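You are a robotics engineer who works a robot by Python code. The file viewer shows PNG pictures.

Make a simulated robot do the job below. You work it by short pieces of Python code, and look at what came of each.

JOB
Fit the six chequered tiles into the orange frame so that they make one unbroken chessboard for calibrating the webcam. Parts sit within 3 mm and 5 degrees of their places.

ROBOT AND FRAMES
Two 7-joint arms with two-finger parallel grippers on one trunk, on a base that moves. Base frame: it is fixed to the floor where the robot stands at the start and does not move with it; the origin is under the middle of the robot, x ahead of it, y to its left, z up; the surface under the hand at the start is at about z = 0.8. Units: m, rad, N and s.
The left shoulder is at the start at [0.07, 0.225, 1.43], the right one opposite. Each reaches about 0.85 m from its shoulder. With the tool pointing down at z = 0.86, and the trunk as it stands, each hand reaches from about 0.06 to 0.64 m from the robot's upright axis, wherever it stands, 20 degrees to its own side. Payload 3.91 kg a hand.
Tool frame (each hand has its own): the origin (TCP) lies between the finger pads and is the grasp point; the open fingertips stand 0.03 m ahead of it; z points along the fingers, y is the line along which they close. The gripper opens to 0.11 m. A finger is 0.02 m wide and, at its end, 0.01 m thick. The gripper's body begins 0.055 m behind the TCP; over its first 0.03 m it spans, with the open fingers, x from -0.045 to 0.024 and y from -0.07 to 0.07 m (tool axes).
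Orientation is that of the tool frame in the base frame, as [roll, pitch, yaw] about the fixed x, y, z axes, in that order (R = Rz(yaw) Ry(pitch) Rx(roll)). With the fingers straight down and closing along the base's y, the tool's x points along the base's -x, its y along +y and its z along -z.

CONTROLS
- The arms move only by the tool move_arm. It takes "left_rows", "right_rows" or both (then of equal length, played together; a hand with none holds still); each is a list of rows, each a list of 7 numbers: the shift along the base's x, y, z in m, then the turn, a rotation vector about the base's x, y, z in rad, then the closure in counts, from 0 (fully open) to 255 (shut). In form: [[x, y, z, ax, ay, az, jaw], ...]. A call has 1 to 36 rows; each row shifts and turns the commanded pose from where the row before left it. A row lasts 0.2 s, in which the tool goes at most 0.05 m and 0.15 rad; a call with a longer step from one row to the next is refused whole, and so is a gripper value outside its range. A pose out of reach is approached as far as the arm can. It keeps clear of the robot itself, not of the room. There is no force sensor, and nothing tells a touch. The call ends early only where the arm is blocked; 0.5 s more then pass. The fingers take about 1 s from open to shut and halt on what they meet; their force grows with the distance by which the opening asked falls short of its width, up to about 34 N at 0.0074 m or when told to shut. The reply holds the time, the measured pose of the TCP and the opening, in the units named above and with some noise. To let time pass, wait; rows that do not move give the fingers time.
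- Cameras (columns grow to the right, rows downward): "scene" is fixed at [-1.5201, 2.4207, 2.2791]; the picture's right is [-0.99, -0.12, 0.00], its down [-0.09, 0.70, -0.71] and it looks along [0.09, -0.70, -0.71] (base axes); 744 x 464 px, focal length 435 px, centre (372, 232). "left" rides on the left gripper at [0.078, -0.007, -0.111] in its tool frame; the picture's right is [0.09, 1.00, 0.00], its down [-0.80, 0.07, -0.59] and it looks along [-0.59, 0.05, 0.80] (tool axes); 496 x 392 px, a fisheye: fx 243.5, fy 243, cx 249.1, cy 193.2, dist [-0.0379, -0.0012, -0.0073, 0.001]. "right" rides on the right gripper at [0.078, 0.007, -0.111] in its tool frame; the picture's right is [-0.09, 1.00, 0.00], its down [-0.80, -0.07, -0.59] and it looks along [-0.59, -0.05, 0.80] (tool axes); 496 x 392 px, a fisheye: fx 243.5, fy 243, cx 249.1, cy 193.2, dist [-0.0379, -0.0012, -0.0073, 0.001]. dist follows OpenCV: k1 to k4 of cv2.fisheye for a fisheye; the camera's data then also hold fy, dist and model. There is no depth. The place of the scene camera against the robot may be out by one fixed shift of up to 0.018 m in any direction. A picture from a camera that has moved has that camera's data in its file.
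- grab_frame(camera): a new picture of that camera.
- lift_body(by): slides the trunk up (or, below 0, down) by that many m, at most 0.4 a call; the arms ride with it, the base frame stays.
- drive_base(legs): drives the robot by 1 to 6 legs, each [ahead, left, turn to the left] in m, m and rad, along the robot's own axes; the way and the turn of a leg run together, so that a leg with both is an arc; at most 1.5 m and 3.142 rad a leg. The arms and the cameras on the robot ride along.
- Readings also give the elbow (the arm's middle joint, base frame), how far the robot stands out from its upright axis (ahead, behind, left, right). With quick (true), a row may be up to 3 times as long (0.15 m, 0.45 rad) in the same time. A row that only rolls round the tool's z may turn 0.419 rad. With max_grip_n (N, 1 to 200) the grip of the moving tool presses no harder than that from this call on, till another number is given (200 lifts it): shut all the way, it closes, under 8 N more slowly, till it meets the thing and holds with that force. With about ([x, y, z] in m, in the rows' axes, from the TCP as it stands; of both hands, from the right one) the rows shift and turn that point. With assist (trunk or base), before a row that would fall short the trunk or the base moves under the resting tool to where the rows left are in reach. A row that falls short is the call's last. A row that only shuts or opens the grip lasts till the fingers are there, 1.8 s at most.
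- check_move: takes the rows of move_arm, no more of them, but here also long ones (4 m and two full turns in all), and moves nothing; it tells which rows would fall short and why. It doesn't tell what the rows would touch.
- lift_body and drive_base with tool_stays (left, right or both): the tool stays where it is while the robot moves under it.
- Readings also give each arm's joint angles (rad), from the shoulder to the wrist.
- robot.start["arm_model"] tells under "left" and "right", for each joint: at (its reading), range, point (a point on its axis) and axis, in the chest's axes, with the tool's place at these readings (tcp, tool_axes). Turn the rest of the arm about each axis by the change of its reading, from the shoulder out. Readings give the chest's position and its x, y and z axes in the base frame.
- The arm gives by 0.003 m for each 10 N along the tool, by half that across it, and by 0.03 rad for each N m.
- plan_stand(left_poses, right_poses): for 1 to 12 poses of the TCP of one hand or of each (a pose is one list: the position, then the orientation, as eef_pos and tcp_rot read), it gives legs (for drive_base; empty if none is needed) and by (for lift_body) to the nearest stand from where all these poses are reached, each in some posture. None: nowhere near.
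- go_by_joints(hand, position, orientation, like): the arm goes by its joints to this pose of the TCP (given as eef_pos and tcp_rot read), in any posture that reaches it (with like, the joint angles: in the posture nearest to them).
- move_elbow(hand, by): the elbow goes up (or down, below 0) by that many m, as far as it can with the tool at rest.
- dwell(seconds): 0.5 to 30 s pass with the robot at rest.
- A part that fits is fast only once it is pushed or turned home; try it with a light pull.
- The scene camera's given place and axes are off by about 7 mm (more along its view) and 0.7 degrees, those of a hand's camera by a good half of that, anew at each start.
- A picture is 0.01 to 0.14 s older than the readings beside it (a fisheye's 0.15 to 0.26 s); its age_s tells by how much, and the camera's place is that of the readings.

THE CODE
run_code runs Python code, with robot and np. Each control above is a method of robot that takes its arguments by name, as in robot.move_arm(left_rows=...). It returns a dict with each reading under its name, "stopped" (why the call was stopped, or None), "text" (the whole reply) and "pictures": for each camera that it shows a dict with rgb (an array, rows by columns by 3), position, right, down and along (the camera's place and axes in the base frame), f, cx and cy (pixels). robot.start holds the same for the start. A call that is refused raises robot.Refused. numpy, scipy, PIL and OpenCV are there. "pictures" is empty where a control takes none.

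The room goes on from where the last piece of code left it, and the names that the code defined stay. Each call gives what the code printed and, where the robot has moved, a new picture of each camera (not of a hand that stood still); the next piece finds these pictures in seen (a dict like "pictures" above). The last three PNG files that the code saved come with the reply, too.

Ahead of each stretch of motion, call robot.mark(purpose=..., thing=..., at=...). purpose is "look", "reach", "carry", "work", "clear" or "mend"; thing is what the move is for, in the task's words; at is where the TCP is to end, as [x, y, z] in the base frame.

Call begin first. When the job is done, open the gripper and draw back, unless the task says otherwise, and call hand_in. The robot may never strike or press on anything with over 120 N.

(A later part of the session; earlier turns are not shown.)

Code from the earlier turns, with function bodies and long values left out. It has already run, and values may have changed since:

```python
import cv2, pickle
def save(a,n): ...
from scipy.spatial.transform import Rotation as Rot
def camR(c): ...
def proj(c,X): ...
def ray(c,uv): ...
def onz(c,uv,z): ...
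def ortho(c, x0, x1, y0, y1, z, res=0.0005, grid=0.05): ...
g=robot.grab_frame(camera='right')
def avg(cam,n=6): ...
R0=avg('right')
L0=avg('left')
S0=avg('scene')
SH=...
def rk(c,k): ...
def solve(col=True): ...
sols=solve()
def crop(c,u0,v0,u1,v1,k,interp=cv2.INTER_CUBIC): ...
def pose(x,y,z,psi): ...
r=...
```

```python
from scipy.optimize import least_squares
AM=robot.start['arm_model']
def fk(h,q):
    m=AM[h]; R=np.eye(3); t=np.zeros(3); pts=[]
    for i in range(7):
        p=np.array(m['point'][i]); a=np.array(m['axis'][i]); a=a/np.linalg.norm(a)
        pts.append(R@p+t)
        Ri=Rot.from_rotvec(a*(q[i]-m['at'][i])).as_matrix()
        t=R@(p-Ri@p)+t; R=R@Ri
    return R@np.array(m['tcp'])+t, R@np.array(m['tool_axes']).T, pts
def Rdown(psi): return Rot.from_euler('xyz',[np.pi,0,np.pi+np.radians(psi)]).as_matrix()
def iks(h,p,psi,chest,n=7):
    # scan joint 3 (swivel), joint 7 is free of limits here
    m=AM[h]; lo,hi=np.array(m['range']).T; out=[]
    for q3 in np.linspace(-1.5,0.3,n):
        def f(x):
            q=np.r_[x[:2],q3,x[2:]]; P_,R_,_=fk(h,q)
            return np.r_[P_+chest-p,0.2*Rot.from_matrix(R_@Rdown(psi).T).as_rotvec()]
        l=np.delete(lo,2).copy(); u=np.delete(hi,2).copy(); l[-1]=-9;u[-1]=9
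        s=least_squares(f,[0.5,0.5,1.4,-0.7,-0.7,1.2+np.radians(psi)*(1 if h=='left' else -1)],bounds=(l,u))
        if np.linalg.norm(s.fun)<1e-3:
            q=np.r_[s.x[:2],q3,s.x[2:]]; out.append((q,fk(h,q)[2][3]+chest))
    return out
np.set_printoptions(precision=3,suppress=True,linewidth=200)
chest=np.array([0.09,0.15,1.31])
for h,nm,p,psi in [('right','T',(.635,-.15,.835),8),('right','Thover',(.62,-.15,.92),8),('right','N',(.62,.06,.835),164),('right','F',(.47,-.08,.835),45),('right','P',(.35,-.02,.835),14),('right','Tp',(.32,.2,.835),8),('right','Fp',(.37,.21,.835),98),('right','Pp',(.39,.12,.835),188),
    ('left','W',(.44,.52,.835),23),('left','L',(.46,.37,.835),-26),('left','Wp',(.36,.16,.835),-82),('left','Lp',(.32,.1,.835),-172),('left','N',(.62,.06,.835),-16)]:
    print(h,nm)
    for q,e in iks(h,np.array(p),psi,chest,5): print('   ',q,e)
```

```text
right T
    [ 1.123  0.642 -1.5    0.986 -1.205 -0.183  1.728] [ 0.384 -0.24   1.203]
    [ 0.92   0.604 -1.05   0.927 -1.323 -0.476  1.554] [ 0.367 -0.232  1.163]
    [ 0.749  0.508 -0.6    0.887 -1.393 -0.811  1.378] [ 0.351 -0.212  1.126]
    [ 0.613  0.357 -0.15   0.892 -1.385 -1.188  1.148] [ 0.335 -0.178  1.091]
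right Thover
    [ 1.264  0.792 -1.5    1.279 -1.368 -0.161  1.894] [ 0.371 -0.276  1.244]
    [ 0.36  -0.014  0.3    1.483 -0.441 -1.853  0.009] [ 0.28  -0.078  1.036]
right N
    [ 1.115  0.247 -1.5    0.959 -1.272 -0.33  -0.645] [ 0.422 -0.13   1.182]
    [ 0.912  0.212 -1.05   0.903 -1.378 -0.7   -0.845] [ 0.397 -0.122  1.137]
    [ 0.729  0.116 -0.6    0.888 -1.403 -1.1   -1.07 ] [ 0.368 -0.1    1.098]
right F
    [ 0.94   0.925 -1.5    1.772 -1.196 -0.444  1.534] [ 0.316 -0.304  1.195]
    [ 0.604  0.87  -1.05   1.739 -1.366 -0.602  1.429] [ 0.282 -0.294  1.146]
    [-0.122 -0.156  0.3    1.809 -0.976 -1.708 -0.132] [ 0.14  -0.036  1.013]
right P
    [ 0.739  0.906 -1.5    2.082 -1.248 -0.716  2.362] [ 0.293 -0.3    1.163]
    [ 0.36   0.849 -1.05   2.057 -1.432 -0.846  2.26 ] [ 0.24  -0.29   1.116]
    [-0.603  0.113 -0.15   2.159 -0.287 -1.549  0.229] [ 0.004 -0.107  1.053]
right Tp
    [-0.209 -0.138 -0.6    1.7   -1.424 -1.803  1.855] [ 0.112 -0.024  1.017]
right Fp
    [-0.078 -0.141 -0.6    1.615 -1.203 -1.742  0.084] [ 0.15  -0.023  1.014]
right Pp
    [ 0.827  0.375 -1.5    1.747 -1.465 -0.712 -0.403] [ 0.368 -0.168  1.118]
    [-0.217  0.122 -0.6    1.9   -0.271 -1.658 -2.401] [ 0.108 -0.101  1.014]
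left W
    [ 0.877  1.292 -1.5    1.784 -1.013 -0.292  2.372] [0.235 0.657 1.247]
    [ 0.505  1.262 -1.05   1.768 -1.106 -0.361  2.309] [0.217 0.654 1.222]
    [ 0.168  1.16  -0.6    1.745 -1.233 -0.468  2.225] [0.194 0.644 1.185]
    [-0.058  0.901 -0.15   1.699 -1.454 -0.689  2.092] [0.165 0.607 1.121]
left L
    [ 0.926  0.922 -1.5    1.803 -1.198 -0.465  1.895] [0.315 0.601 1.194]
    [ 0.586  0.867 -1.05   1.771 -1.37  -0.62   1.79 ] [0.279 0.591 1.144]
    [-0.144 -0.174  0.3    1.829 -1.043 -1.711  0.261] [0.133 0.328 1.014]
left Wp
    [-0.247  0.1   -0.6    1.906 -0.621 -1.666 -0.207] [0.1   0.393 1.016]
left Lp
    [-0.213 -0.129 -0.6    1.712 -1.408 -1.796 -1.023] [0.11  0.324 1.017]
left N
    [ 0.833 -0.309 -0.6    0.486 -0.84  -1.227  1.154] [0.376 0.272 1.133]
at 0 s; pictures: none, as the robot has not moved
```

```python
ST=robot.start
def vcheck(h,wps,stand):
    bx,by,hd,dz=stand
    p=np.array(ST[h+'_eef_pos']); psi=0; rows=[]
    Rz=Rot.from_euler('z',-hd,degrees=True)
    for w in wps:
        q=Rz.apply(np.array(w[:3])-[bx,by,dz]); ps=w[3]-hd
        n=max(1,int(np.ceil(abs(ps-psi)/100)))
        for _ in range(n): rows.append(list((q-p)/n)+[0,0,np.radians(ps-psi)/n,0])
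        p=q; psi=ps
    try: return robot.check_move(**{h+'_rows':rows})['text']
    except robot.Refused as e: return 'REF '+str(e)
def pp(a,b,hv=0.89): return [(a[0],a[1],hv,a[2]),(a[0],a[1],.838,a[2]),(a[0],a[1],hv,a[2]),(b[0],b[1],hv,b[2]),(b[0],b[1],.838,b[2]),(b[0],b[1],hv,b[2])]
Rw=pp((.47,-.08,45),(.37,.21,98))+pp((.635,-.15,8),(.32,.2,8))+pp((.62,.06,74),(.30,.17,8))
Rw2=pp((.35,-.02,14),(.39,.12,188))+pp((.62,.06,164),(.31,.15,98))
Lw=pp((.44,.52,23),(.37,.16,-82))+pp((.46,.37,-26),(.33,.1,-172))
for stand in [(0.09,0.15,0,-0.1),(0.09,0.15,0,-0.05),(0.06,0.15,0,-0.1),(0.12,0.17,0,-0.05),(0.12,0.17,0,0),(0.05,0.12,0,-0.1)]:
    print(stand)
    print('  R1',vcheck('right',Rw,stand)); print('  R2',vcheck('right',Rw2,stand)); print('  L',vcheck('left',Lw,stand))
```

```text
(0.09, 0.15, 0, -0.1)
  R1 right hand would fall short: row 1, 2, 3, 4, 5, 6, 7, 8, 9, 10, 13, 14, 15, 16 (row 1: the arm would meet the robot's body; short by 0.165 m and 0.803 rad; another posture of the arm reaches the last pose; with assist the robot looks for a place from which the rows are in reach)
  R2 right hand would fall short: row 1 (row 1: the arm would meet the robot's body; short by 0.092 m and 0.244 rad; another posture of the arm reaches the last pose; with assist the robot looks for a place from which the rows are in reach)
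  L left hand would fall short: row 12, 13, 14 (row 12: the arm would meet the other arm; short by 0.034 m and 0.279 rad; the last pose is in reach with the trunk moved by -0.1 m; with assist the robot looks for a place from which the rows are in reach)
(0.09, 0.15, 0, -0.05)
  R1 right hand would fall short: row 1, 2, 3, 4, 5, 6, 7, 8, 9, 10 (row 1: the arm would meet the robot's body; short by 0.193 m and 0.803 rad; another posture of the arm reaches the last pose; with assist the robot looks for a place from which the rows are in reach)
  R2 every row is in reach
  L left hand would fall short: row 12, 13, 14 (row 12: the arm would meet the other arm; short by 0.038 m and 0.314 rad; the last pose is in reach with the trunk moved by -0.15 m; with assist the robot looks for a place from which the rows are in reach)
(0.06, 0.15, 0, -0.1)
  R1 right hand would fall short: row 1, 2, 3, 4, 5, 6, 7, 8, 9, 10, 13, 14, 15, 16 (row 1: the arm would meet the robot's body; short by 0.184 m and 0.803 rad; another posture of the arm reaches the last pose; with assist the robot looks for a place from which the rows are in reach)
  R2 right hand would fall short: row 1, 2, 4 (row 1: the arm would meet the robot's body; short by 0.091 m and 0.244 rad; another posture of the arm reaches the last pose; with assist the robot looks for a place from which the rows are in reach)
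  L left hand would fall short: row 12, 13, 14 (row 12: the arm would meet the other arm; short by 0.037 m and 0.297 rad; the last pose is in reach with the trunk moved by -0.35 m; with assist the robot looks for a place from which the rows are in reach)
(0.12, 0.17, 0, -0.05)
  R1 right hand would fall short: row 1, 2, 3, 4, 5, 6, 7, 8, 9, 10 (row 1: the arm would meet the robot's body; short by 0.192 m and 0.803 rad; another posture of the arm reaches the last pose; with assist the robot looks for a place from which the rows are in reach)
  R2 every row is in reach
  L left hand would fall short: row 12, 13, 14 (row 12: the arm would meet the other arm; short by 0.05 m and 0.419 rad; another posture of the arm reaches the last pose; with assist the robot looks for a place from which the rows are in reach)
(0.12, 0.17, 0, 0)
  R1 right hand would fall short: row 1, 2, 3, 4, 5, 6, 7, 8, 9, 10 (row 1: the arm would meet the robot's body; short by 0.229 m and 0.803 rad; another posture of the arm reaches the last pose; with assist the robot looks for a place from which the rows are in reach)
  R2 every row is in reach
  L left hand would fall short: row 12 (row 12: the arm would meet the other arm; short by 0.057 m and 0.471 rad; another posture of the arm reaches the last pose; with assist the robot looks for a place from which the rows are in reach)
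(0.05, 0.12, 0, -0.1)
  R1 right hand would fall short: row 1, 2, 3, 4, 5, 6, 7, 8, 9, 10, 13, 14, 15, 16 (row 1: the arm would meet the robot's body; short by 0.177 m and 0.803 rad; another posture of the arm reaches the last pose; with assist the robot looks for a place from which the rows are in reach)
  R2 right hand would fall short: row 1, 4, 5, 6, 7, 8, 9, 10, 11, 12, 13 (row 1: the arm would meet the robot's body; short by 0.082 m and 0.244 rad; another posture of the arm reaches the last pose; with assist the robot looks for a place from which the rows are in reach)
  L left hand would fall short: row 12, 13, 14 (row 12: the arm would meet the other arm; short by 0.003 m and 0.035 rad; the last pose is in reach with the trunk moved by -0.05 m; with assist the robot looks for a place from which the rows are in reach)
at 0 s; pictures: scene
```

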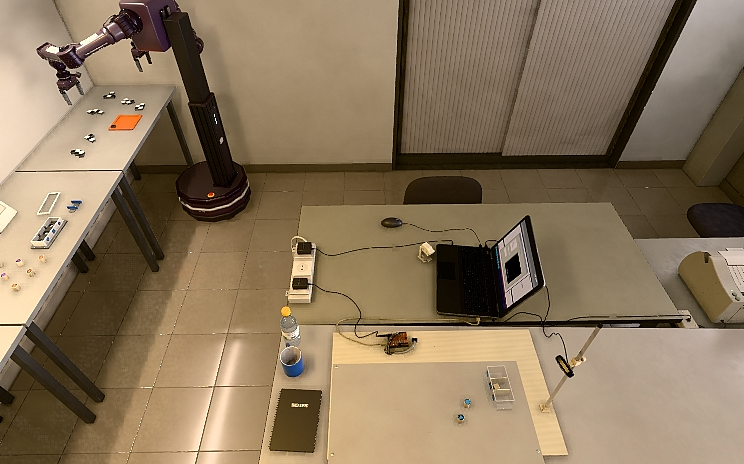

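```python
for d in [(0.03,0,0,0),(0,0,-0.03,0),(0,-0.03,0,0),(0,0.03,0,0),(0.03,0,-0.03,0),(0.03,-0.02,-0.02,0.1),(0.02,-0.02,-0.03,0.1),(0,0,0,0.1),(0,0,0,-0.1),(0.015,-0.02,-0.03,0.15)]:
    print(d,robot.check_move(right_rows=[[d[0],d[1],d[2],0,0,d[3],0]]*5)['text'])
```

```text
(0.03, 0, 0, 0) right hand would fall short: row 1, 2, 3, 4, 5 (row 1: the arm would meet the robot's body; short by 0.03 m and 0.0 rad; another posture of the arm reaches the last pose; with assist the robot looks for a place from which the rows are in reach)
(0, 0, -0.03, 0) every row is in reach
(0, -0.03, 0, 0) right hand would fall short: row 1, 2, 3, 4, 5 (row 1: the arm would meet the robot's body; short by 0.03 m and 0.0 rad; another posture of the arm reaches the last pose; with assist the robot looks for a place from which the rows are in reach)
(0, 0.03, 0, 0) every row is in reach
(0.03, 0, -0.03, 0) every row is in reach
(0.03, -0.02, -0.02, 0.1) right hand would fall short: row 1, 2, 3, 4, 5 (row 1: the arm would meet the robot's body; short by 0.041 m and 0.105 rad; another posture of the arm reaches the last pose; with assist the robot looks for a place from which the rows are in reach)
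(0.02, -0.02, -0.03, 0.1) right hand would fall short: row 1, 2, 3, 4, 5 (row 1: the arm would meet the robot's body; short by 0.041 m and 0.105 rad; another posture of the arm reaches the last pose; with assist the robot looks for a place from which the rows are in reach)
(0, 0, 0, 0.1) right hand would fall short: row 1, 2, 3, 4, 5 (row 1: the arm would meet the robot's body; short by 0.0 m and 0.105 rad; another posture of the arm reaches the last pose; with assist the robot looks for a place from which the rows are in reach)
(0, 0, 0, -0.1) every row is in reach
(0.015, -0.02, -0.03, 0.15) right hand would fall short: row 1, 2, 3, 4, 5 (row 1: the arm would meet the robot's body; short by 0.039 m and 0.157 rad; another posture of the arm reaches the last pose; with assist the robot looks for a place from which the rows are in reach)
at 0 s; pictures: scene
```

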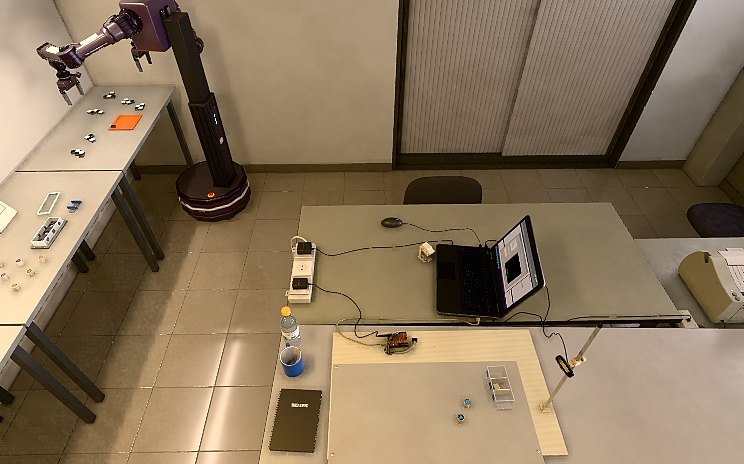

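```python
for stand in [(0.09,0.15,0,-0.1),(0.09,0.15,0,-0.05),(0.09,0.18,0,-0.08),(0.12,0.15,0,-0.05),(0.12,0.17,0,-0.05),(0.12,0.17,0,0),(0.10,0.12,0,-0.05)]:
    print(stand)
    w0=[(0.28+stand[0]+0.03,-0.125+stand[1]-0.01,1.0687+stand[3]-0.08,0)]
    print('  R1',vcheck('right',w0+Rw,stand)); print('  R2',vcheck('right',w0+Rw+Rw2[:6],stand))
```

```text
(0.09, 0.15, 0, -0.1)
  R1 right hand would fall short: row 2, 3, 4, 5, 6, 7, 8, 9, 10, 11, 14, 15, 16, 17 (row 2: the arm would meet the robot's body; short by 0.096 m and 0.646 rad; another posture of the arm reaches the last pose; with assist the robot looks for a place from which the rows are in reach)
  R2 right hand would fall short: row 2, 3, 4, 5, 6, 7, 8, 9, 10, 11, 14, 15, 16, 17, 23 (row 2: the arm would meet the robot's body; short by 0.096 m and 0.646 rad; another posture of the arm reaches the last pose; with assist the robot looks for a place from which the rows are in reach)
(0.09, 0.15, 0, -0.05)
  R1 every row is in reach
  R2 every row is in reach
(0.09, 0.18, 0, -0.08)
  R1 right hand would fall short: row 2, 3, 11, 12, 13, 14, 17, 18, 19 (row 2: the arm would meet the robot's body; short by 0.115 m and 0.628 rad; another posture of the arm reaches the last pose; with assist the robot looks for a place from which the rows are in reach)
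  R2 right hand would fall short: row 2, 3, 11, 12, 13, 14, 17, 18, 19, 20 (row 2: the arm would meet the robot's body; short by 0.115 m and 0.628 rad; another posture of the arm reaches the last pose; with assist the robot looks for a place from which the rows are in reach)
(0.12, 0.15, 0, -0.05)
  R1 every row is in reach
  R2 every row is in reach
(0.12, 0.17, 0, -0.05)
  R1 every row is in reach
  R2 every row is in reach
(0.12, 0.17, 0, 0)
  R1 every row is in reach
  R2 every row is in reach
(0.1, 0.12, 0, -0.05)
  R1 every row is in reach
  R2 every row is in reach
at 0 s; pictures: scene
```

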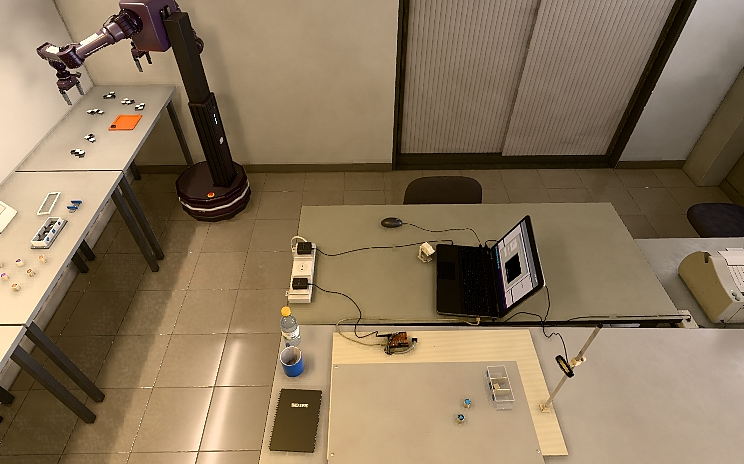

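```python
print('far edge',onz(L0,np.array([[1340,615],[1265,625],[1100,645],[1480,602],[150,672]])/3,0.8))
print('near edge',onz(R0,np.array([[577,212],[1000,132],[1380,157]])/3,0.8))
for stand in [(0.10,0.17,0,0),(0.11,0.16,0,0),(0.10,0.15,0,0)]:
    print(stand)
    w0=[(0.28+stand[0]+0.01,-0.125+stand[1]-0.01,1.0687+stand[3]-0.06,0)]
    F_=pp((.47,-.08,45),(.37,.21,98)); T_=pp((.635,-.15,8),(.32,.2,8)); N_=pp((.62,.06,164),(.31,.15,98)); P1=pp((.36,-.0,-76),(.39,.10,98)); P2=pp((.35,-.03,14),(.4,.13,188)); P3=pp((.36,0,104),(.39,.10,278))
    print('  A',vcheck('right',w0+F_+P1+T_+N_,stand)); print('  B',vcheck('right',w0+P2+F_+T_+N_,stand)); print('  C',vcheck('right',w0+F_+P3+T_+N_,stand))
    print('  L',vcheck('left',pp((.44,.52,23),(.37,.16,-82))+pp((.46,.37,-26),(.33,.14,-172)),stand))
```

```text
far edge [[ 0.681  0.822  0.8  ]
 [ 0.696  0.724  0.8  ]
 [ 0.723  0.564  0.8  ]
 [ 0.648  1.126  0.8  ]
 [ 0.846 -0.255  0.8  ]]
near edge [[ 0.238 -0.21   0.8  ]
 [ 0.207  0.012  0.8  ]
 [ 0.162  0.319  0.8  ]]
(0.1, 0.17, 0, 0)
  A every row is in reach
  B every row is in reach
  C every row is in reach
  L left hand would fall short: row 12 (row 12: the arm would meet the other arm; short by 0.015 m and 0.14 rad; another posture of the arm reaches the last pose; with assist the robot looks for a place from which the rows are in reach)
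(0.11, 0.16, 0, 0)
  A every row is in reach
  B every row is in reach
  C every row is in reach
  L left hand would fall short: row 12 (row 12: the arm would meet the other arm; short by 0.004 m and 0.035 rad; another posture of the arm reaches the last pose; with assist the robot looks for a place from which the rows are in reach)
(0.1, 0.15, 0, 0)
  A every row is in reach
  B every row is in reach
  C every row is in reach
  L every row is in reach
at 0 s; pictures: scene
```

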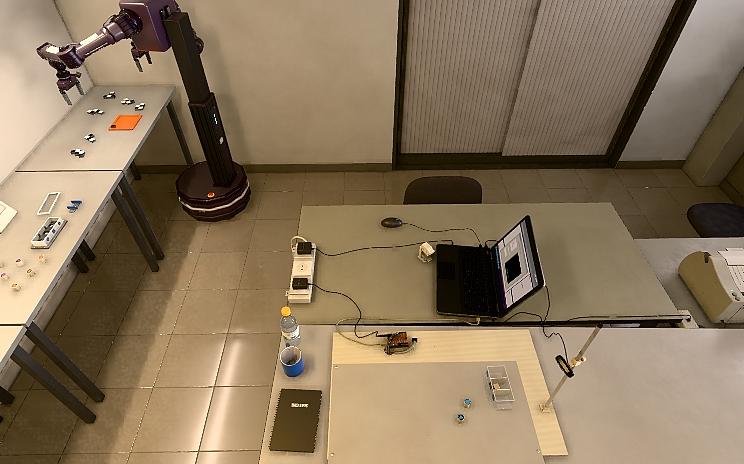

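```python
VIEWS=[]
def Rt(r,h): return Rot.from_euler('xyz',r[h+'_tcp_rot']).as_matrix()
def addview(c,h,r,tag):
    v=dict(c); v['hand']=h; v['tag']=tag; v['tp']=np.array(r[h+'_eef_pos']); v['tR']=Rt(r,h); v['open']=r[h+'_opening']; v['q']=r[h+'_joint angles']
    VIEWS.append(v); return v
addview(R0,'right',ST,'start'); addview(L0,'left',ST,'start')
robot.mark(purpose='reach',thing='chequered tiles and orange frame',at=[0.38,0.045,1.069])
cur=robot.drive_base(legs=[[0.10,0.17,0.0]])
print(cur['text'])
def avg(cam,n=5):
    cs=[robot.grab_frame(camera=cam)['pictures'][cam] for _ in range(n)]
    c=dict(cs[-1]); c['rgb']=np.mean([x['rgb'].astype(float) for x in cs],0).round().astype(np.uint8)
    c['spread']=float(np.abs(np.array([x['position'] for x in cs])-cs[-1]['position']).max())
    return c
R1=addview(avg('right'),'right',cur,'stand'); L1=addview(avg('left'),'left',cur,'stand')
for v in VIEWS: print(v['hand'],v['tag'],((v['position']-v['tp'])@v['tR']*1000), Rot.from_matrix(v['tR'].T@camR(v)).as_rotvec())
save(crop(R1,0,0,496,260,3),'r.png'); save(crop(L1,0,0,496,260,3),'l.png')
```

```text
time: 2.2
left_eef_pos: [0.6064, 0.46, 1.0452]
left_tcp_rot: [-3.139, -0.002, -3.141]
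left_opening: 0.1099
left_joint angles: [1.152, 0.862, -1.335, 1.445, -1.447, -0.253, 2.105]
left_elbow: [0.363, 0.609, 1.3506]
right_eef_pos: [0.3809, 0.0449, 1.0691]
right_tcp_rot: [-3.138, -0.002, 3.142]
right_opening: 0.1099
right_joint angles: [-0.468, 0.058, -0.304, 2.384, -0.248, -1.93, 0.531]
right_elbow: [0.0489, -0.0676, 1.1535]
trunk travel left (down, up): [-0.925, 0.015]
robot x, y, heading: [0.0998, 0.168, -0.002]
stands out: [0.572, 0.265, 0.515, 0.297]
chest position: [0.1053, 0.1709, 1.4303]
chest axes: [[1.0, 0.0, -0.0036], [0.0, 1.0, -0.002], [0.0036, 0.002, 1.0]]
right start [  78.721    6.754 -111.654] [-0.484 -0.526  1.598]
left start [  78.004   -6.528 -109.69 ] [-0.513 -0.467  1.432]
right stand [  79.12     5.832 -111.264] [-0.481 -0.526  1.597]
left stand [  79.423   -5.438 -110.028] [-0.512 -0.47   1.428]
at 2 s; pictures: scene, right, left, r.png, l.png
```

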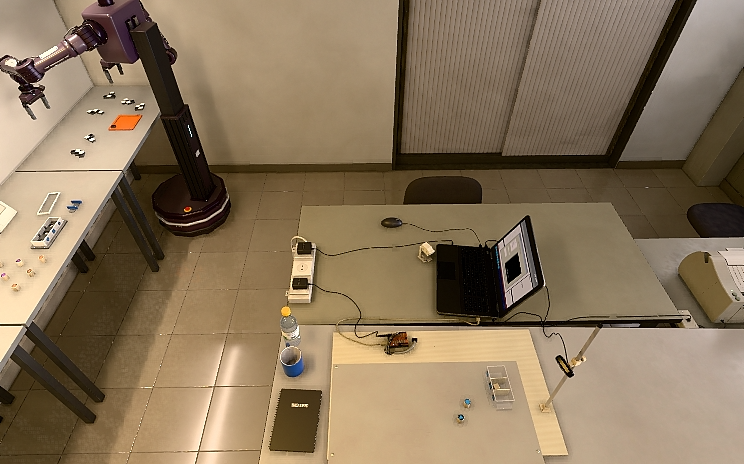

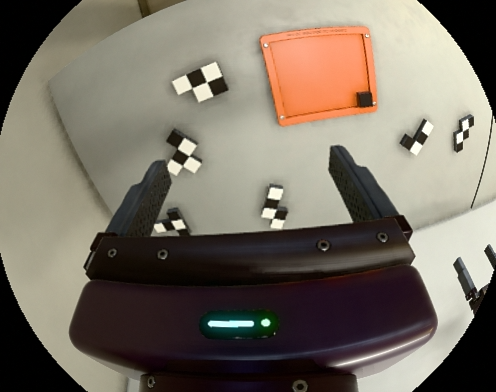

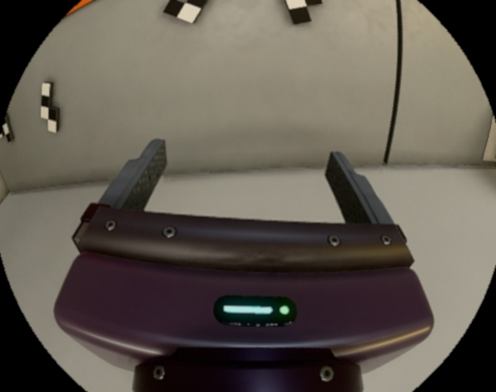

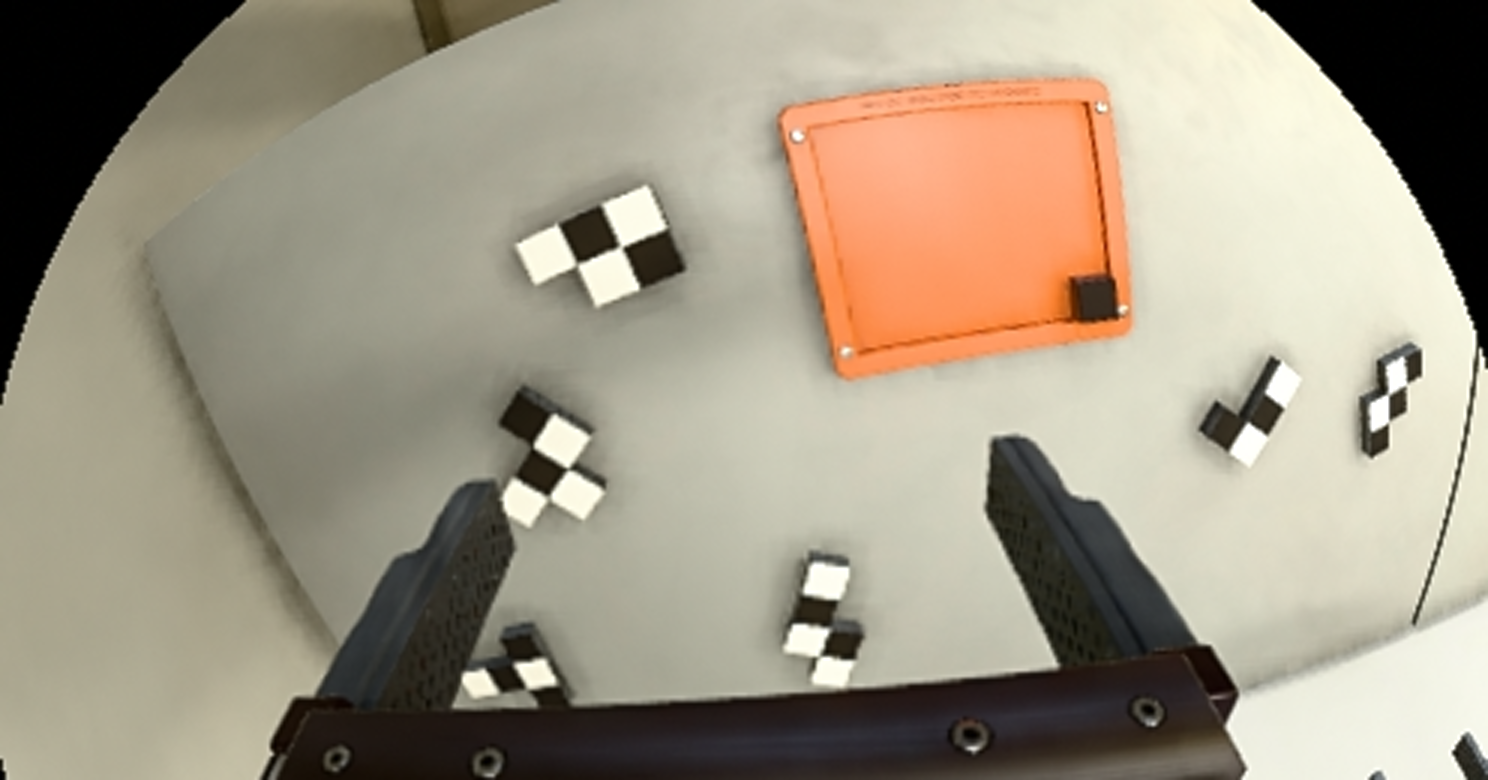

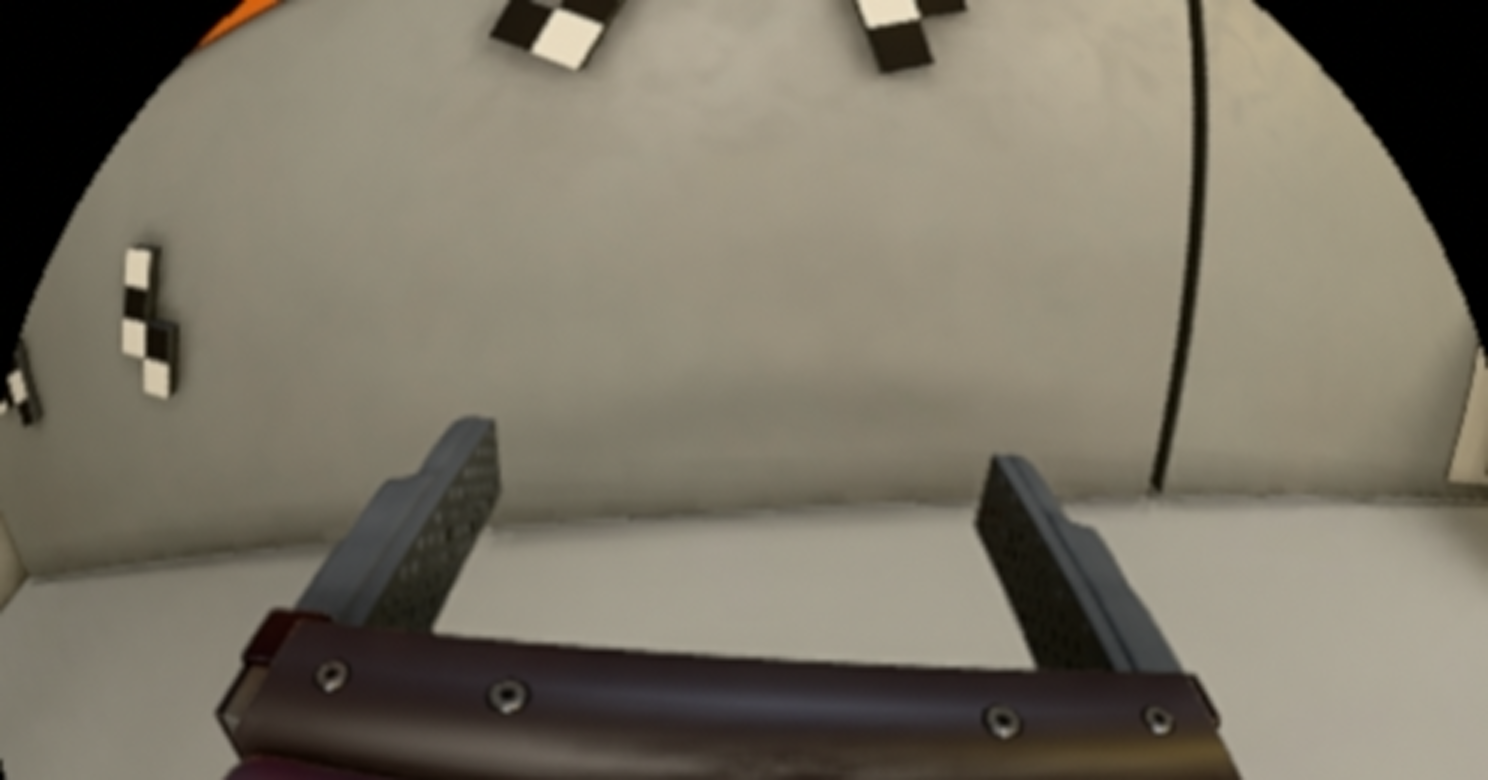

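```python
print((R1['position']-R0['position'])*1000,(L1['position']-L0['position'])*1000, Rot.from_matrix(camR(R1)@camR(R0).T).as_rotvec()*1000, Rot.from_matrix(camR(L1)@camR(L0).T).as_rotvec()*1000)
from scipy.ndimage import map_coordinates, gaussian_filter
SOL=sols[0]
SH['B']={(0,0):1}
# local tile frame: X=u, Y=v, Z up, origin at centre of cell (0,0) on the TOP face.  world angle of u axis = th
PAR={}; SIG={}; MU={}
def addp(n,v,s):
    PAR[n]=np.atleast_1d(np.array(v,float)).copy(); MU[n]=PAR[n].copy(); SIG[n]=np.broadcast_to(np.array(s,float),PAR[n].shape).copy()
addp('z0',0.8,0.02); addp('h',0.014,0.005); addp('a',0.024,0.003); addp('g',0.0004,0.0004)
for h in ['left','right']:
    addp('m_'+h,np.zeros(6),[.003,.003,.003,.006,.006,.006]); addp('b_'+h,np.zeros(5),0.4)
d2=np.radians
for n,(x,y,t) in {'W':(0.405,0.545,23),'L':(0.438,0.389,-26),'N':(0.57,0.076,-16),'T':(0.635,-0.13,9),'F':(0.482,-0.085,45),'P':(0.345,-0.008,14)}.items():
    addp('t_'+n,[x,y,d2(t-90)],[.05,.05,1])
NOMP={'left':np.array([0.078,-0.007,-0.111]),'right':np.array([0.078,0.007,-0.111])}
def vcam(v,p=None):
    p=p or PAR
    if '_R' not in v: v['_R']=camR(v)
    m=p['m_'+v['hand']]; R=v['_R']; pos=v['position']+R@m[:3]; R=R@Rot.from_rotvec(m[3:]).as_matrix()
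    k='v_%d'%v['id']
    if k in p: pos=pos+p[k][:3]; R=Rot.from_rotvec(p[k][3:]).as_matrix()@R
    return pos,R
def vproj(v,pos,R,X):
    q=(X-pos)@R; r=np.hypot(q[...,0],q[...,1])+1e-12; th=np.arctan2(r,q[...,2]); k=v['dist']; t2=th*th
    td=th*(1+t2*(k[0]+t2*(k[1]+t2*(k[2]+t2*k[3]))))
    return np.stack([v['f']*td*q[...,0]/r+v['cx'],v['fy']*td*q[...,1]/r+v['cy']],-1)
def ccam(v):
    pos,R=vcam(v); c={k:v[k] for k in ['rgb','f','fy','cx','cy','dist','model']}; c.update(position=pos,right=R[:,0],down=R[:,1],along=R[:,2]); return c
def Rz(t): c,s=np.cos(t),np.sin(t); return np.array([[c,-s,0],[s,c,0],[0,0,1.]])
def opose(key,v,p=None):
    p=p or PAR; x=p[key]
    if key[0]=='t': return np.array([x[0],x[1],p['z0'][0]+p['h'][0]]),Rz(x[2])
    if key[0]=='f': return np.array([x[0],x[1],p['z0'][0]+p['fl'][0]+p['h'][0]]),Rz(x[2])
    if key[0]=='h':   # held: pose in the camera's frame
        pos,R=vcam(v,p); return pos+R@x[:3], R@Rot.from_rotvec(x[3:]).as_matrix()
    if key[0]=='x': return x[:3],Rot.from_rotvec(x[3:]).as_matrix()
DIRS=[(1,0),(0,1),(-1,0),(0,-1)]
def boxes(n):
    a,g,h=PAR['a'][0],PAR['g'][0],PAR['h'][0]; out=[]
    for c,b in SH[n].items():
        e=[0 if (c[0]+d[0],c[1]+d[1]) in SH[n] else g for d in DIRS]
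        out.append((np.array([(c[0]-.5)*a+e[2],(c[1]-.5)*a+e[3],-h]),np.array([(c[0]+.5)*a-e[0],(c[1]+.5)*a-e[1],0]),b))
    return out
def hitbox(o,d,lo,hi):
    with np.errstate(all='ignore'):
        t1=(lo-o)/d; t2=(hi-o)/d
    tn=np.minimum(t1,t2); tf=np.maximum(t1,t2).min(-1); ax=tn.argmax(-1); tn=tn.max(-1)
    return np.where((tn<tf)&(tn>0),tn,np.inf),ax
def toolpose(v,p=None):
    # tool pose from the (quiet) camera data and the nominal mount
    if '_R' not in v: v['_R']=camR(v)
    Rm=MOUNT[v['hand']]; R=v['_R']@Rm[1].T; return v['position']-R@Rm[0],R
MOUNT={}
def est_mount():
    for h in ['left','right']:
        vs=[v for v in VIEWS if v['hand']==h]
        MOUNT[h]=(np.mean([(v['position']-v['tp'])@v['tR'] for v in vs],0),Rot.from_matrix([v['tR'].T@camR(v) for v in vs]).mean().as_matrix())
est_mount()
def cast(v,uv):
    # labels: 0 background, 1 white top, 2 black top, 3 side, 4 robot ; also object index and depth
    c=ccam(v); d=ray(c,uv); o=c['position']; T=np.full(d.shape[:-1],np.inf); lab=np.zeros(T.shape,int); ob=np.full(T.shape,-1)
    for i,(n,key) in enumerate(v['objs'].items()):
        t,R=opose(key,v); ol=(o-t)@R; dl=d@R
        for lo,hi,b in boxes(n):
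            tt,ax=hitbox(ol,dl,lo,hi); m=tt<T-1e-9; T=np.where(m,tt,T); lab=np.where(m,np.where(ax==2,1+b,3),lab); ob=np.where(m,i,ob)
    tp,tR=toolpose(v); ol=(o-tp)@tR; dl=d@tR; w=v['open']/2; mg=v.get('mg',0.003)
    for s in (1,-1):
        for (xl,xh,yl,yh,zl,zh) in [(-.011-mg,.011+mg,w-0.001,w+.012+mg,-0.06,.031+mg/2),(-.012-mg,.012+mg,w-0.001,w+.022+mg,-0.06,.008)]:
            lo=np.array([xl,min(s*yl,s*yh),zl]); hi=np.array([xh,max(s*yl,s*yh),zh])
            tt,_=hitbox(ol,dl,lo,hi); m=tt<T+0.002; lab=np.where(m&np.isfinite(tt),4,lab)
    u_,v_=uv[...,0],uv[...,1]
    lim=(235-(u_-100)*16/300-4) if v['hand']=='right' else np.minimum(203+(u_-100)*22/250,222)-3
    lab=np.where((v_>lim)|(v_<1.5)|(np.hypot(u_-249,v_-193)>243)|(u_<2)|(u_>493),4,lab)
    return lab,ob,T
def tile_edges(n,ns):
    # rows: cell-unit xy, inset vector, zflag(0 top,1 bottom), tangent, outward normal, colour, inner?
    E=[]
    for c,b in SH[n].items():
        for d in DIRS:
            inner=(c[0]+d[0],c[1]+d[1]) in SH[n]
            if inner and b==1: continue
            for s in np.linspace(-.33,.33,ns):
                xy=(c[0]+.5*d[0]-s*d[1],c[1]+.5*d[1]+s*d[0])
                for zf in ([0] if inner else [0,1]):
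                    E.append([*xy,0 if inner else -d[0],0 if inner else -d[1],zf,-d[1],d[0],d[0],d[1],b,inner])
    return np.array(E,float)
def epts(E,p): return np.c_[E[:,:2]*p['a'][0]+E[:,2:4]*p['g'][0],-E[:,4]*p['h'][0]]
def gray(v):
    if '_g' not in v: v['_g']=v['rgb'].astype(float).mean(-1)
    return v['_g']
def findedge(img,uv,nn,tt,pol,rng):
    s=np.arange(-rng-2,rng+2.01,0.25)
    pr=0
    for k in (-0.7,0,0.7):
        q=uv[:,None]+nn[:,None]*s[None,:,None]+tt[:,None]*k
        pr=pr+map_coordinates(img,[q[...,1]+PXO,q[...,0]+PXO],order=3,mode='nearest')/3
    gr=np.gradient(pr,0.25,axis=1)*pol[:,None]
    sc=gr.copy(); sc[:,np.abs(s)>rng]=-1e9; i=sc.argmax(1); s0=s[i]; pk=gr[np.arange(len(i)),i]
    for _ in range(3):
        w=np.clip(gr-0.25*pk[:,None],0,None)*np.clip(1.6-np.abs(s[None]-s0[:,None]),0,0.25)
        s0=(w*s).sum(1)/(w.sum(1)+1e-9)
    return s0,pk
PXO=0.0
def measure(v,rng=2.0):
    pos,R=vcam(v); v['obs']=[]
    for oi,(n,key) in enumerate(v['objs'].items()):
        if n in v.get('skip',''): continue
        t,Ro=opose(key,v); dist=np.linalg.norm(t-pos)
        E=tile_edges(n,3 if dist>0.3 else 5); X=epts(E,PAR)@Ro.T+t
        uv=vproj(v,pos,R,X); tt=vproj(v,pos,R,X+1e-4*np.c_[E[:,5:7],0*E[:,0]]@Ro.T)-uv; tt/=np.linalg.norm(tt,axis=1,keepdims=True)
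        no=vproj(v,pos,R,X+1e-4*np.c_[E[:,7:9],0*E[:,0]]@Ro.T)-uv; nn=np.c_[-tt[:,1],tt[:,0]]; nn*=np.sign((nn*no).sum(1))[:,None]
        ss=np.array([-2.2,-0.3,0.3,2.2]); lab,ob,T=cast(v,uv[:,None]+nn[:,None]*ss[None,:,None])
        dd=np.linalg.norm(X-pos,axis=1); vis=(np.abs(T[:,1]-dd)<0.004)&(ob[:,1]==oi)
        li=np.where(lab[:,0]==lab[:,1],lab[:,1],-1); lo=np.where(lab[:,2]==lab[:,3],lab[:,2],-1)
        dark_in=np.isin(lab[:,0],(2,3))&np.isin(lab[:,1],(2,3))
        ty=np.full(len(E),-1)
        top=E[:,4]==0; inner=E[:,10]==1
        ty[top&inner&(li==1)&(lo==2)]=0
        ty[top&~inner&(li==1)&(lo==3)&(ob[:,2]==oi)]=1
        ty[top&~inner&(li==1)&(lo==0)]=2
        ty[top&~inner&(li==2)&(lo==0)]=3
        if key[0]=='t': ty[~top&dark_in&(lab[:,1]==3)&(lo==0)]=4
        if key[0]=='h':
            ty[top&~inner&(li==1)&np.isin(lo,(2,3))&(ob[:,2]!=oi)]=1
        m=(ty>=0)&vis
        if not m.any(): continue
        E,uv,nn,tt,ty=E[m],uv[m],nn[m],tt[m],ty[m]
        pol=np.where(ty<=2,-1.,1.)
        s0,pk=findedge(gray(v),uv,nn,tt,pol,rng)
        m=(pk>8)&(np.abs(s0)<rng)
        if m.sum()<2: continue
        v['obs'].append(dict(kind='tile',n=n,key=key,E=E[m],uv=(uv+nn*s0[:,None])[m],nn=nn[m],ty=ty[m],sg=np.array([.12,.2,.25,.2,.3])[ty[m]]))
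def resid(v,p):
    pos,R=vcam(v,p); out=[]
    for o in v['obs']:
        if o['kind']=='tile':
            t,Ro=opose(o['key'],v,p); X=epts(o['E'],p)@Ro.T+t; b=p['b_'+v['hand']][o['ty']]
        else: X,b=fpts(o,v,p)
        out.append((((vproj(v,pos,R,X)-o['uv'])*o['nn']).sum(1)+b)/o['sg'])
    return np.concatenate(out) if out else np.zeros(0)
def deps(v):
    ks={'z0','h','a','g','m_'+v['hand'],'b_'+v['hand'],'v_%d'%v['id'],'fl'}
    for o in v['obs']: ks|={o['key']}|set(o.get('deps',[]))
    return ks
COV={}
def adjust(views,free=None,it=4,show=True):
    used=set().union(*[deps(v) for v in views]); keys=[k for k in PAR if k in used and (free is None or k in free)]
    off={}; n=0
    for k in keys: off[k]=n; n+=len(PAR[k])
    for _ in range(it):
        H=np.zeros((n,n)); g=np.zeros(n)
        for k in keys:
            i=off[k]+np.arange(len(PAR[k])); H[i,i]+=1/SIG[k]**2; g[i]+=(PAR[k]-MU[k])/SIG[k]**2
        for v in views:
            r=resid(v,PAR)
            if not len(r): continue
            ks=[k for k in keys if k in deps(v)]; J=[]; idx=[]
            for k in ks:
                for j in range(len(PAR[k])):
                    PAR[k][j]+=1e-6; J.append((resid(v,PAR)-r)/1e-6); PAR[k][j]-=1e-6; idx.append(off[k]+j)
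            if not idx: continue
            J=np.array(J).T; w=1/(1+(r/max(2.,2*np.median(np.abs(r))))**2)
            H[np.ix_(idx,idx)]+=J.T@(J*w[:,None]); g[idx]+=J.T@(w*r)
        dx=-np.linalg.solve(H,g)
        for k in keys: PAR[k]+=dx[off[k]:off[k]+len(PAR[k])]
    C=np.sqrt(np.diag(np.linalg.inv(H)))
    for k in keys: COV[k]=C[off[k]:off[k]+len(PAR[k])]
    if show:
        print(' | '.join('%s %s n=%d med=%.2f'%(v['hand'][0],v['tag'],len(r),np.median(np.abs(r))) for v in views for r in [resid(v,PAR)] if len(r)))
def showp(keys=None):
    for k in (keys or PAR):
        if k in COV:
            s=1 if k[0]=='b' else 1000
            print(k,np.round(PAR[k]*s,2),'+-',np.round(COV[k]*s,2))
def overlay(v,box=(0,0,496,250),k=3,pts=True):
    im=crop(v,*box,k).copy(); pos,R=vcam(v)
    f=lambda uv: np.round(((uv+PXO-np.array(box[:2]))+.5)*k*16-8).astype(np.int32)
    for n,key in v['objs'].items():
        t,Ro=opose(key,v)
        for lo,hi,b in boxes(n):
            X=np.array([[lo[0],lo[1],0],[hi[0],lo[1],0],[hi[0],hi[1],0],[lo[0],hi[1],0]])@Ro.T+t
            cv2.polylines(im,[f(vproj(v,pos,R,X))],True,(0,255,0),1,cv2.LINE_AA,4)
    if pts:
        for o in v.get('obs',[]):
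            for q in f(o['uv']): cv2.circle(im,tuple(int(x) for x in q),24,(255,0,0) if o['kind']=='tile' else (0,0,255),-1,cv2.LINE_AA,4)
    return im
STATE={n:'t_'+n for n in 'WLNTFP'}
for i,v in enumerate(VIEWS):
    v['id']=i; v['objs']=dict(STATE); addp('v_%d'%i,np.zeros(6),[.001,.001,.0003,.0005,.0005,.002])
for rng in (4,3,2,1.5):
    for v in VIEWS: measure(v,rng)
    adjust(VIEWS)
showp()
save(overlay(VIEWS[2]),'r.png'); save(overlay(VIEWS[1]),'l.png')
```

```text
[100.3 169.6   0. ] [100.2 171.2  -0.2] [-3.622  2.015  1.205] [-4.393  0.583  1.938]
r start n=167 med=0.53 | l start n=230 med=0.53 | r stand n=224 med=0.54 | l stand n=79 med=0.36
r start n=171 med=0.39 | l start n=236 med=0.38 | r stand n=232 med=0.48 | l stand n=83 med=0.31
r start n=171 med=0.37 | l start n=236 med=0.38 | r stand n=231 med=0.45 | l stand n=89 med=0.36
r start n=171 med=0.38 | l start n=236 med=0.38 | r stand n=233 med=0.46 | l stand n=89 med=0.36
z0 [799.22] +- [2.69]
h [14.11] +- [0.39]
a [24.92] +- [0.12]
g [0.37] +- [0.08]
m_left [ 0.13  1.77 -0.94 -4.83 -0.39  1.8 ] +- [2.35 2.25 2.19 1.18 2.04 2.71]
b_left [ 0.43  0.43  0.17 -0.13 -0.14] +- [0.02 0.05 0.05 0.05 0.11]
m_right [-0.09 -1.78  0.91  0.54  4.32  1.94] +- [2.37 2.24 2.19 1.18 2.09 2.67]
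b_right [ 0.29  0.32  0.26  0.02 -0.3 ] +- [0.01 0.04 0.05 0.04 0.11]
t_W [  412.65   544.05 -1154.93] +- [2.5  2.78 3.9 ]
t_L [  441.01   389.65 -2013.24] +- [2.33 2.41 3.73]
t_N [  572.93    76.31 -1865.26] +- [2.42 2.31 4.09]
t_T [  637.44  -130.16 -1413.49] +- [2.71 2.71 5.76]
t_F [ 480.33  -85.05 -740.59] +- [2.4  2.48 3.75]
t_P [  341.2     -8.17 -1307.22] +- [2.26 2.31 3.67]
v_0 [ 0.13 -0.21 -0.19 -0.46  0.12  0.84] +- [0.81 0.84 0.26 0.43 0.47 1.4 ]
v_1 [ 0.23  0.16  0.59 -0.56 -0.2   0.76] +- [0.77 0.79 0.25 0.45 0.49 1.4 ]
v_2 [-0.23  0.21  0.17  0.5  -0.12 -0.73] +- [0.77 0.79 0.26 0.43 0.47 1.4 ]
v_3 [-0.14 -0.17 -0.58  0.56  0.17 -0.97] +- [0.81 0.84 0.25 0.45 0.49 1.41]
at 2 s; pictures: r.png, l.png
```

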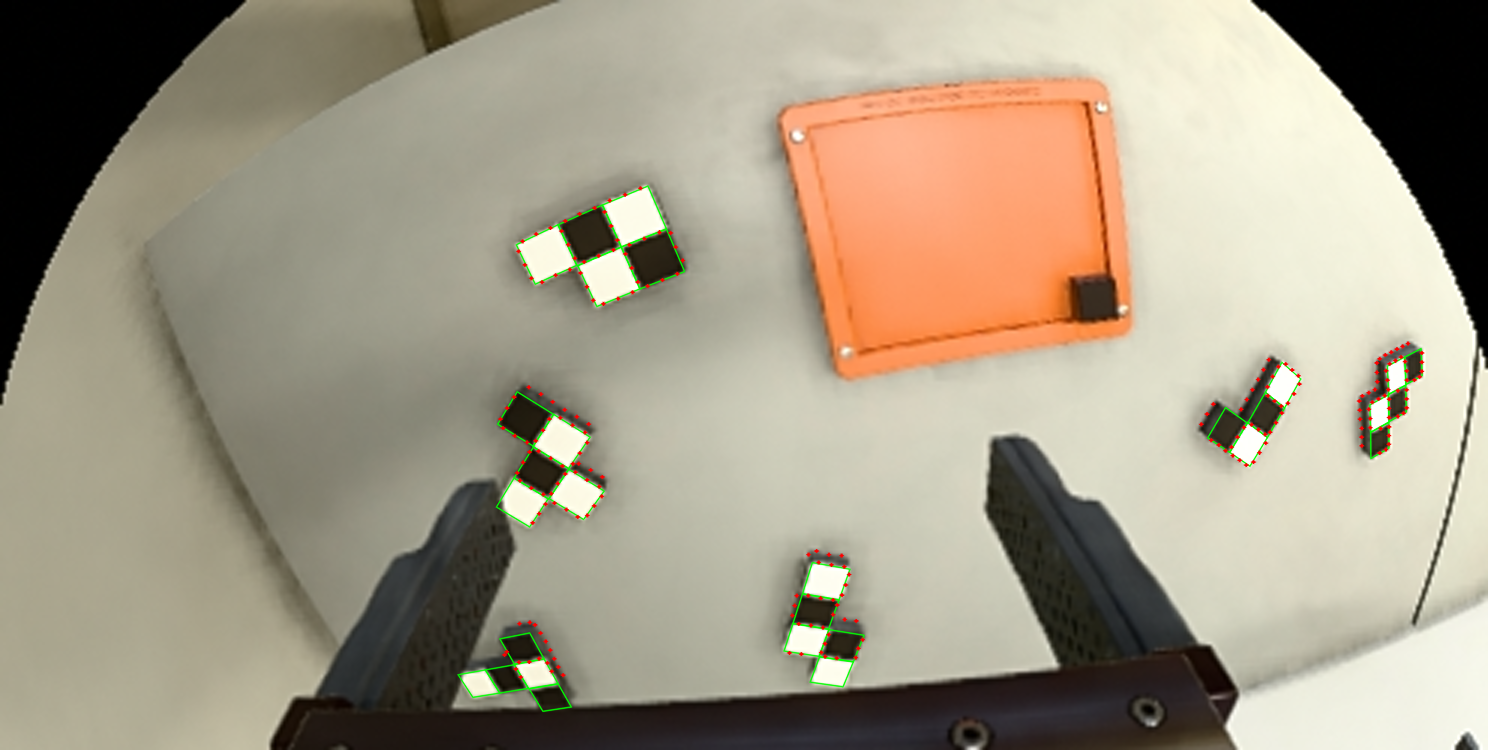

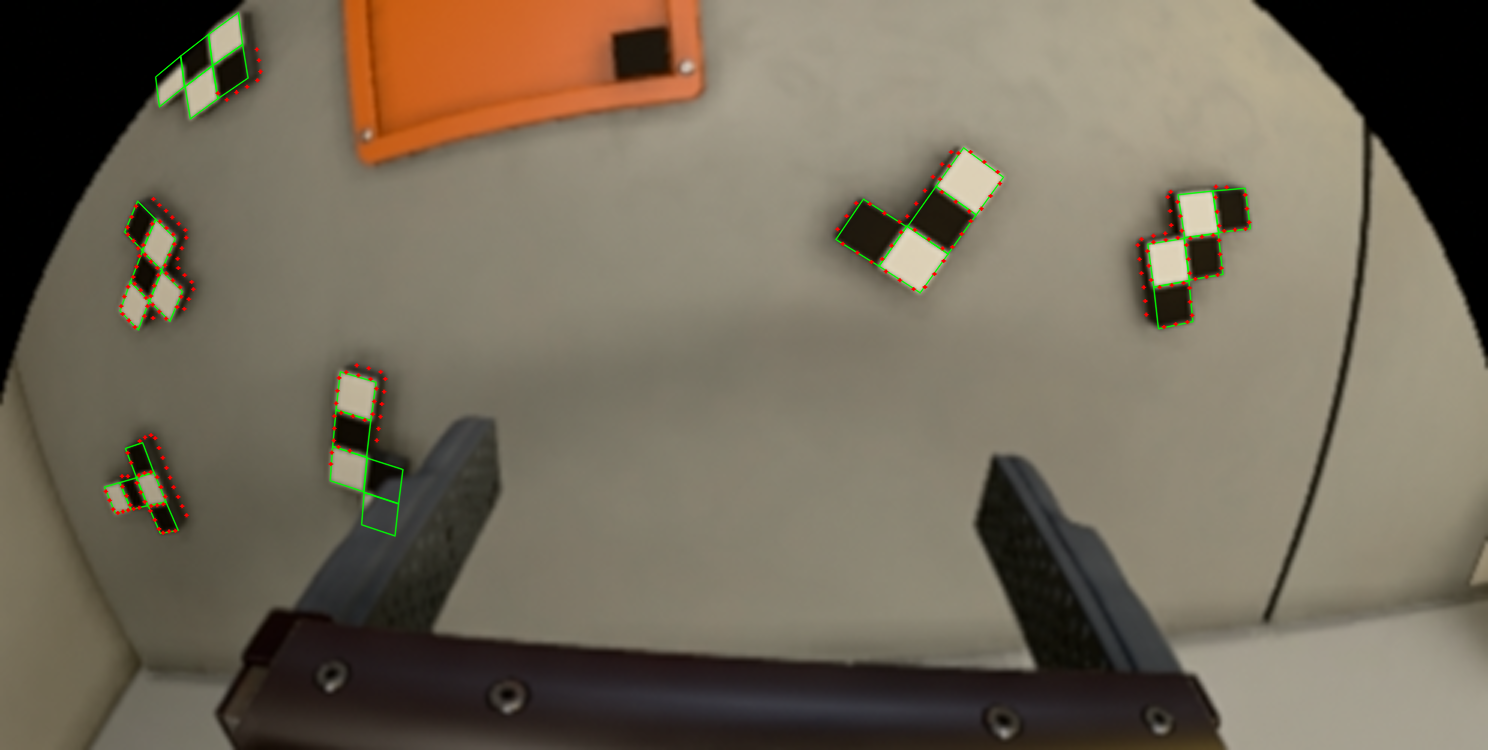

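```python
def fingerview(v,k=12):
    tp,tR=toolpose(v); pos,R=vcam(v); w=v['open']/2; ims=[]
    for s in (-1,1):
        X=np.array([[.01,s*w,-0.03],[.01,s*w,.03],[-.01,s*w,.03],[-.01,s*w,-0.03]])@tR.T+tp
        uv=vproj(v,pos,R,X); uv0=proj(v,X); c=np.round(uv[1:3].mean(0)).astype(int)
        box=(c[0]-30,c[1]-25,c[0]+30,c[1]+45); im=crop(v,*box,k).astype(float); im=(255*(im/255)**0.6).astype(np.uint8).copy()
        for U,col in ((uv,(0,255,0)),(uv0,(255,0,0))):
            for q in U: cv2.circle(im,tuple(int(x) for x in ((q-box[:2])+.5)*k),3,col,-1)
        ims.append(im); print(v['hand'],box,uv[1:3].round(1).tolist())
    return np.hstack(ims)
print(MOUNT)
save(fingerview(VIEWS[0]),'r.png'); save(fingerview(VIEWS[3]),'l.png')
save(crop(R1,255,20,385,130,11),'f.png')
```

```text
{'left': (array([ 0.079, -0.006, -0.11 ]), array([[ 0.087, -0.803, -0.59 ],
       [ 0.996,  0.07 ,  0.052],
       [-0.001, -0.592,  0.806]])), 'right': (array([ 0.079,  0.006, -0.111]), array([[-0.089, -0.801, -0.592],
       [ 0.996, -0.072, -0.052],
       [-0.001, -0.595,  0.804]]))}
right (np.int64(141), np.int64(147), np.int64(201), np.int64(217)) [[167.1, 159.8], [174.2, 184.1]]
right (np.int64(300), np.int64(135), np.int64(360), np.int64(205)) [[331.2, 146.8], [328.9, 172.4]]
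left (np.int64(137), np.int64(131), np.int64(197), np.int64(201)) [[166.0, 143.4], [168.4, 169.1]]
left (np.int64(296), np.int64(143), np.int64(356), np.int64(213)) [[329.7, 155.5], [322.9, 179.8]]
at 2 s; pictures: r.png, l.png, f.png
```

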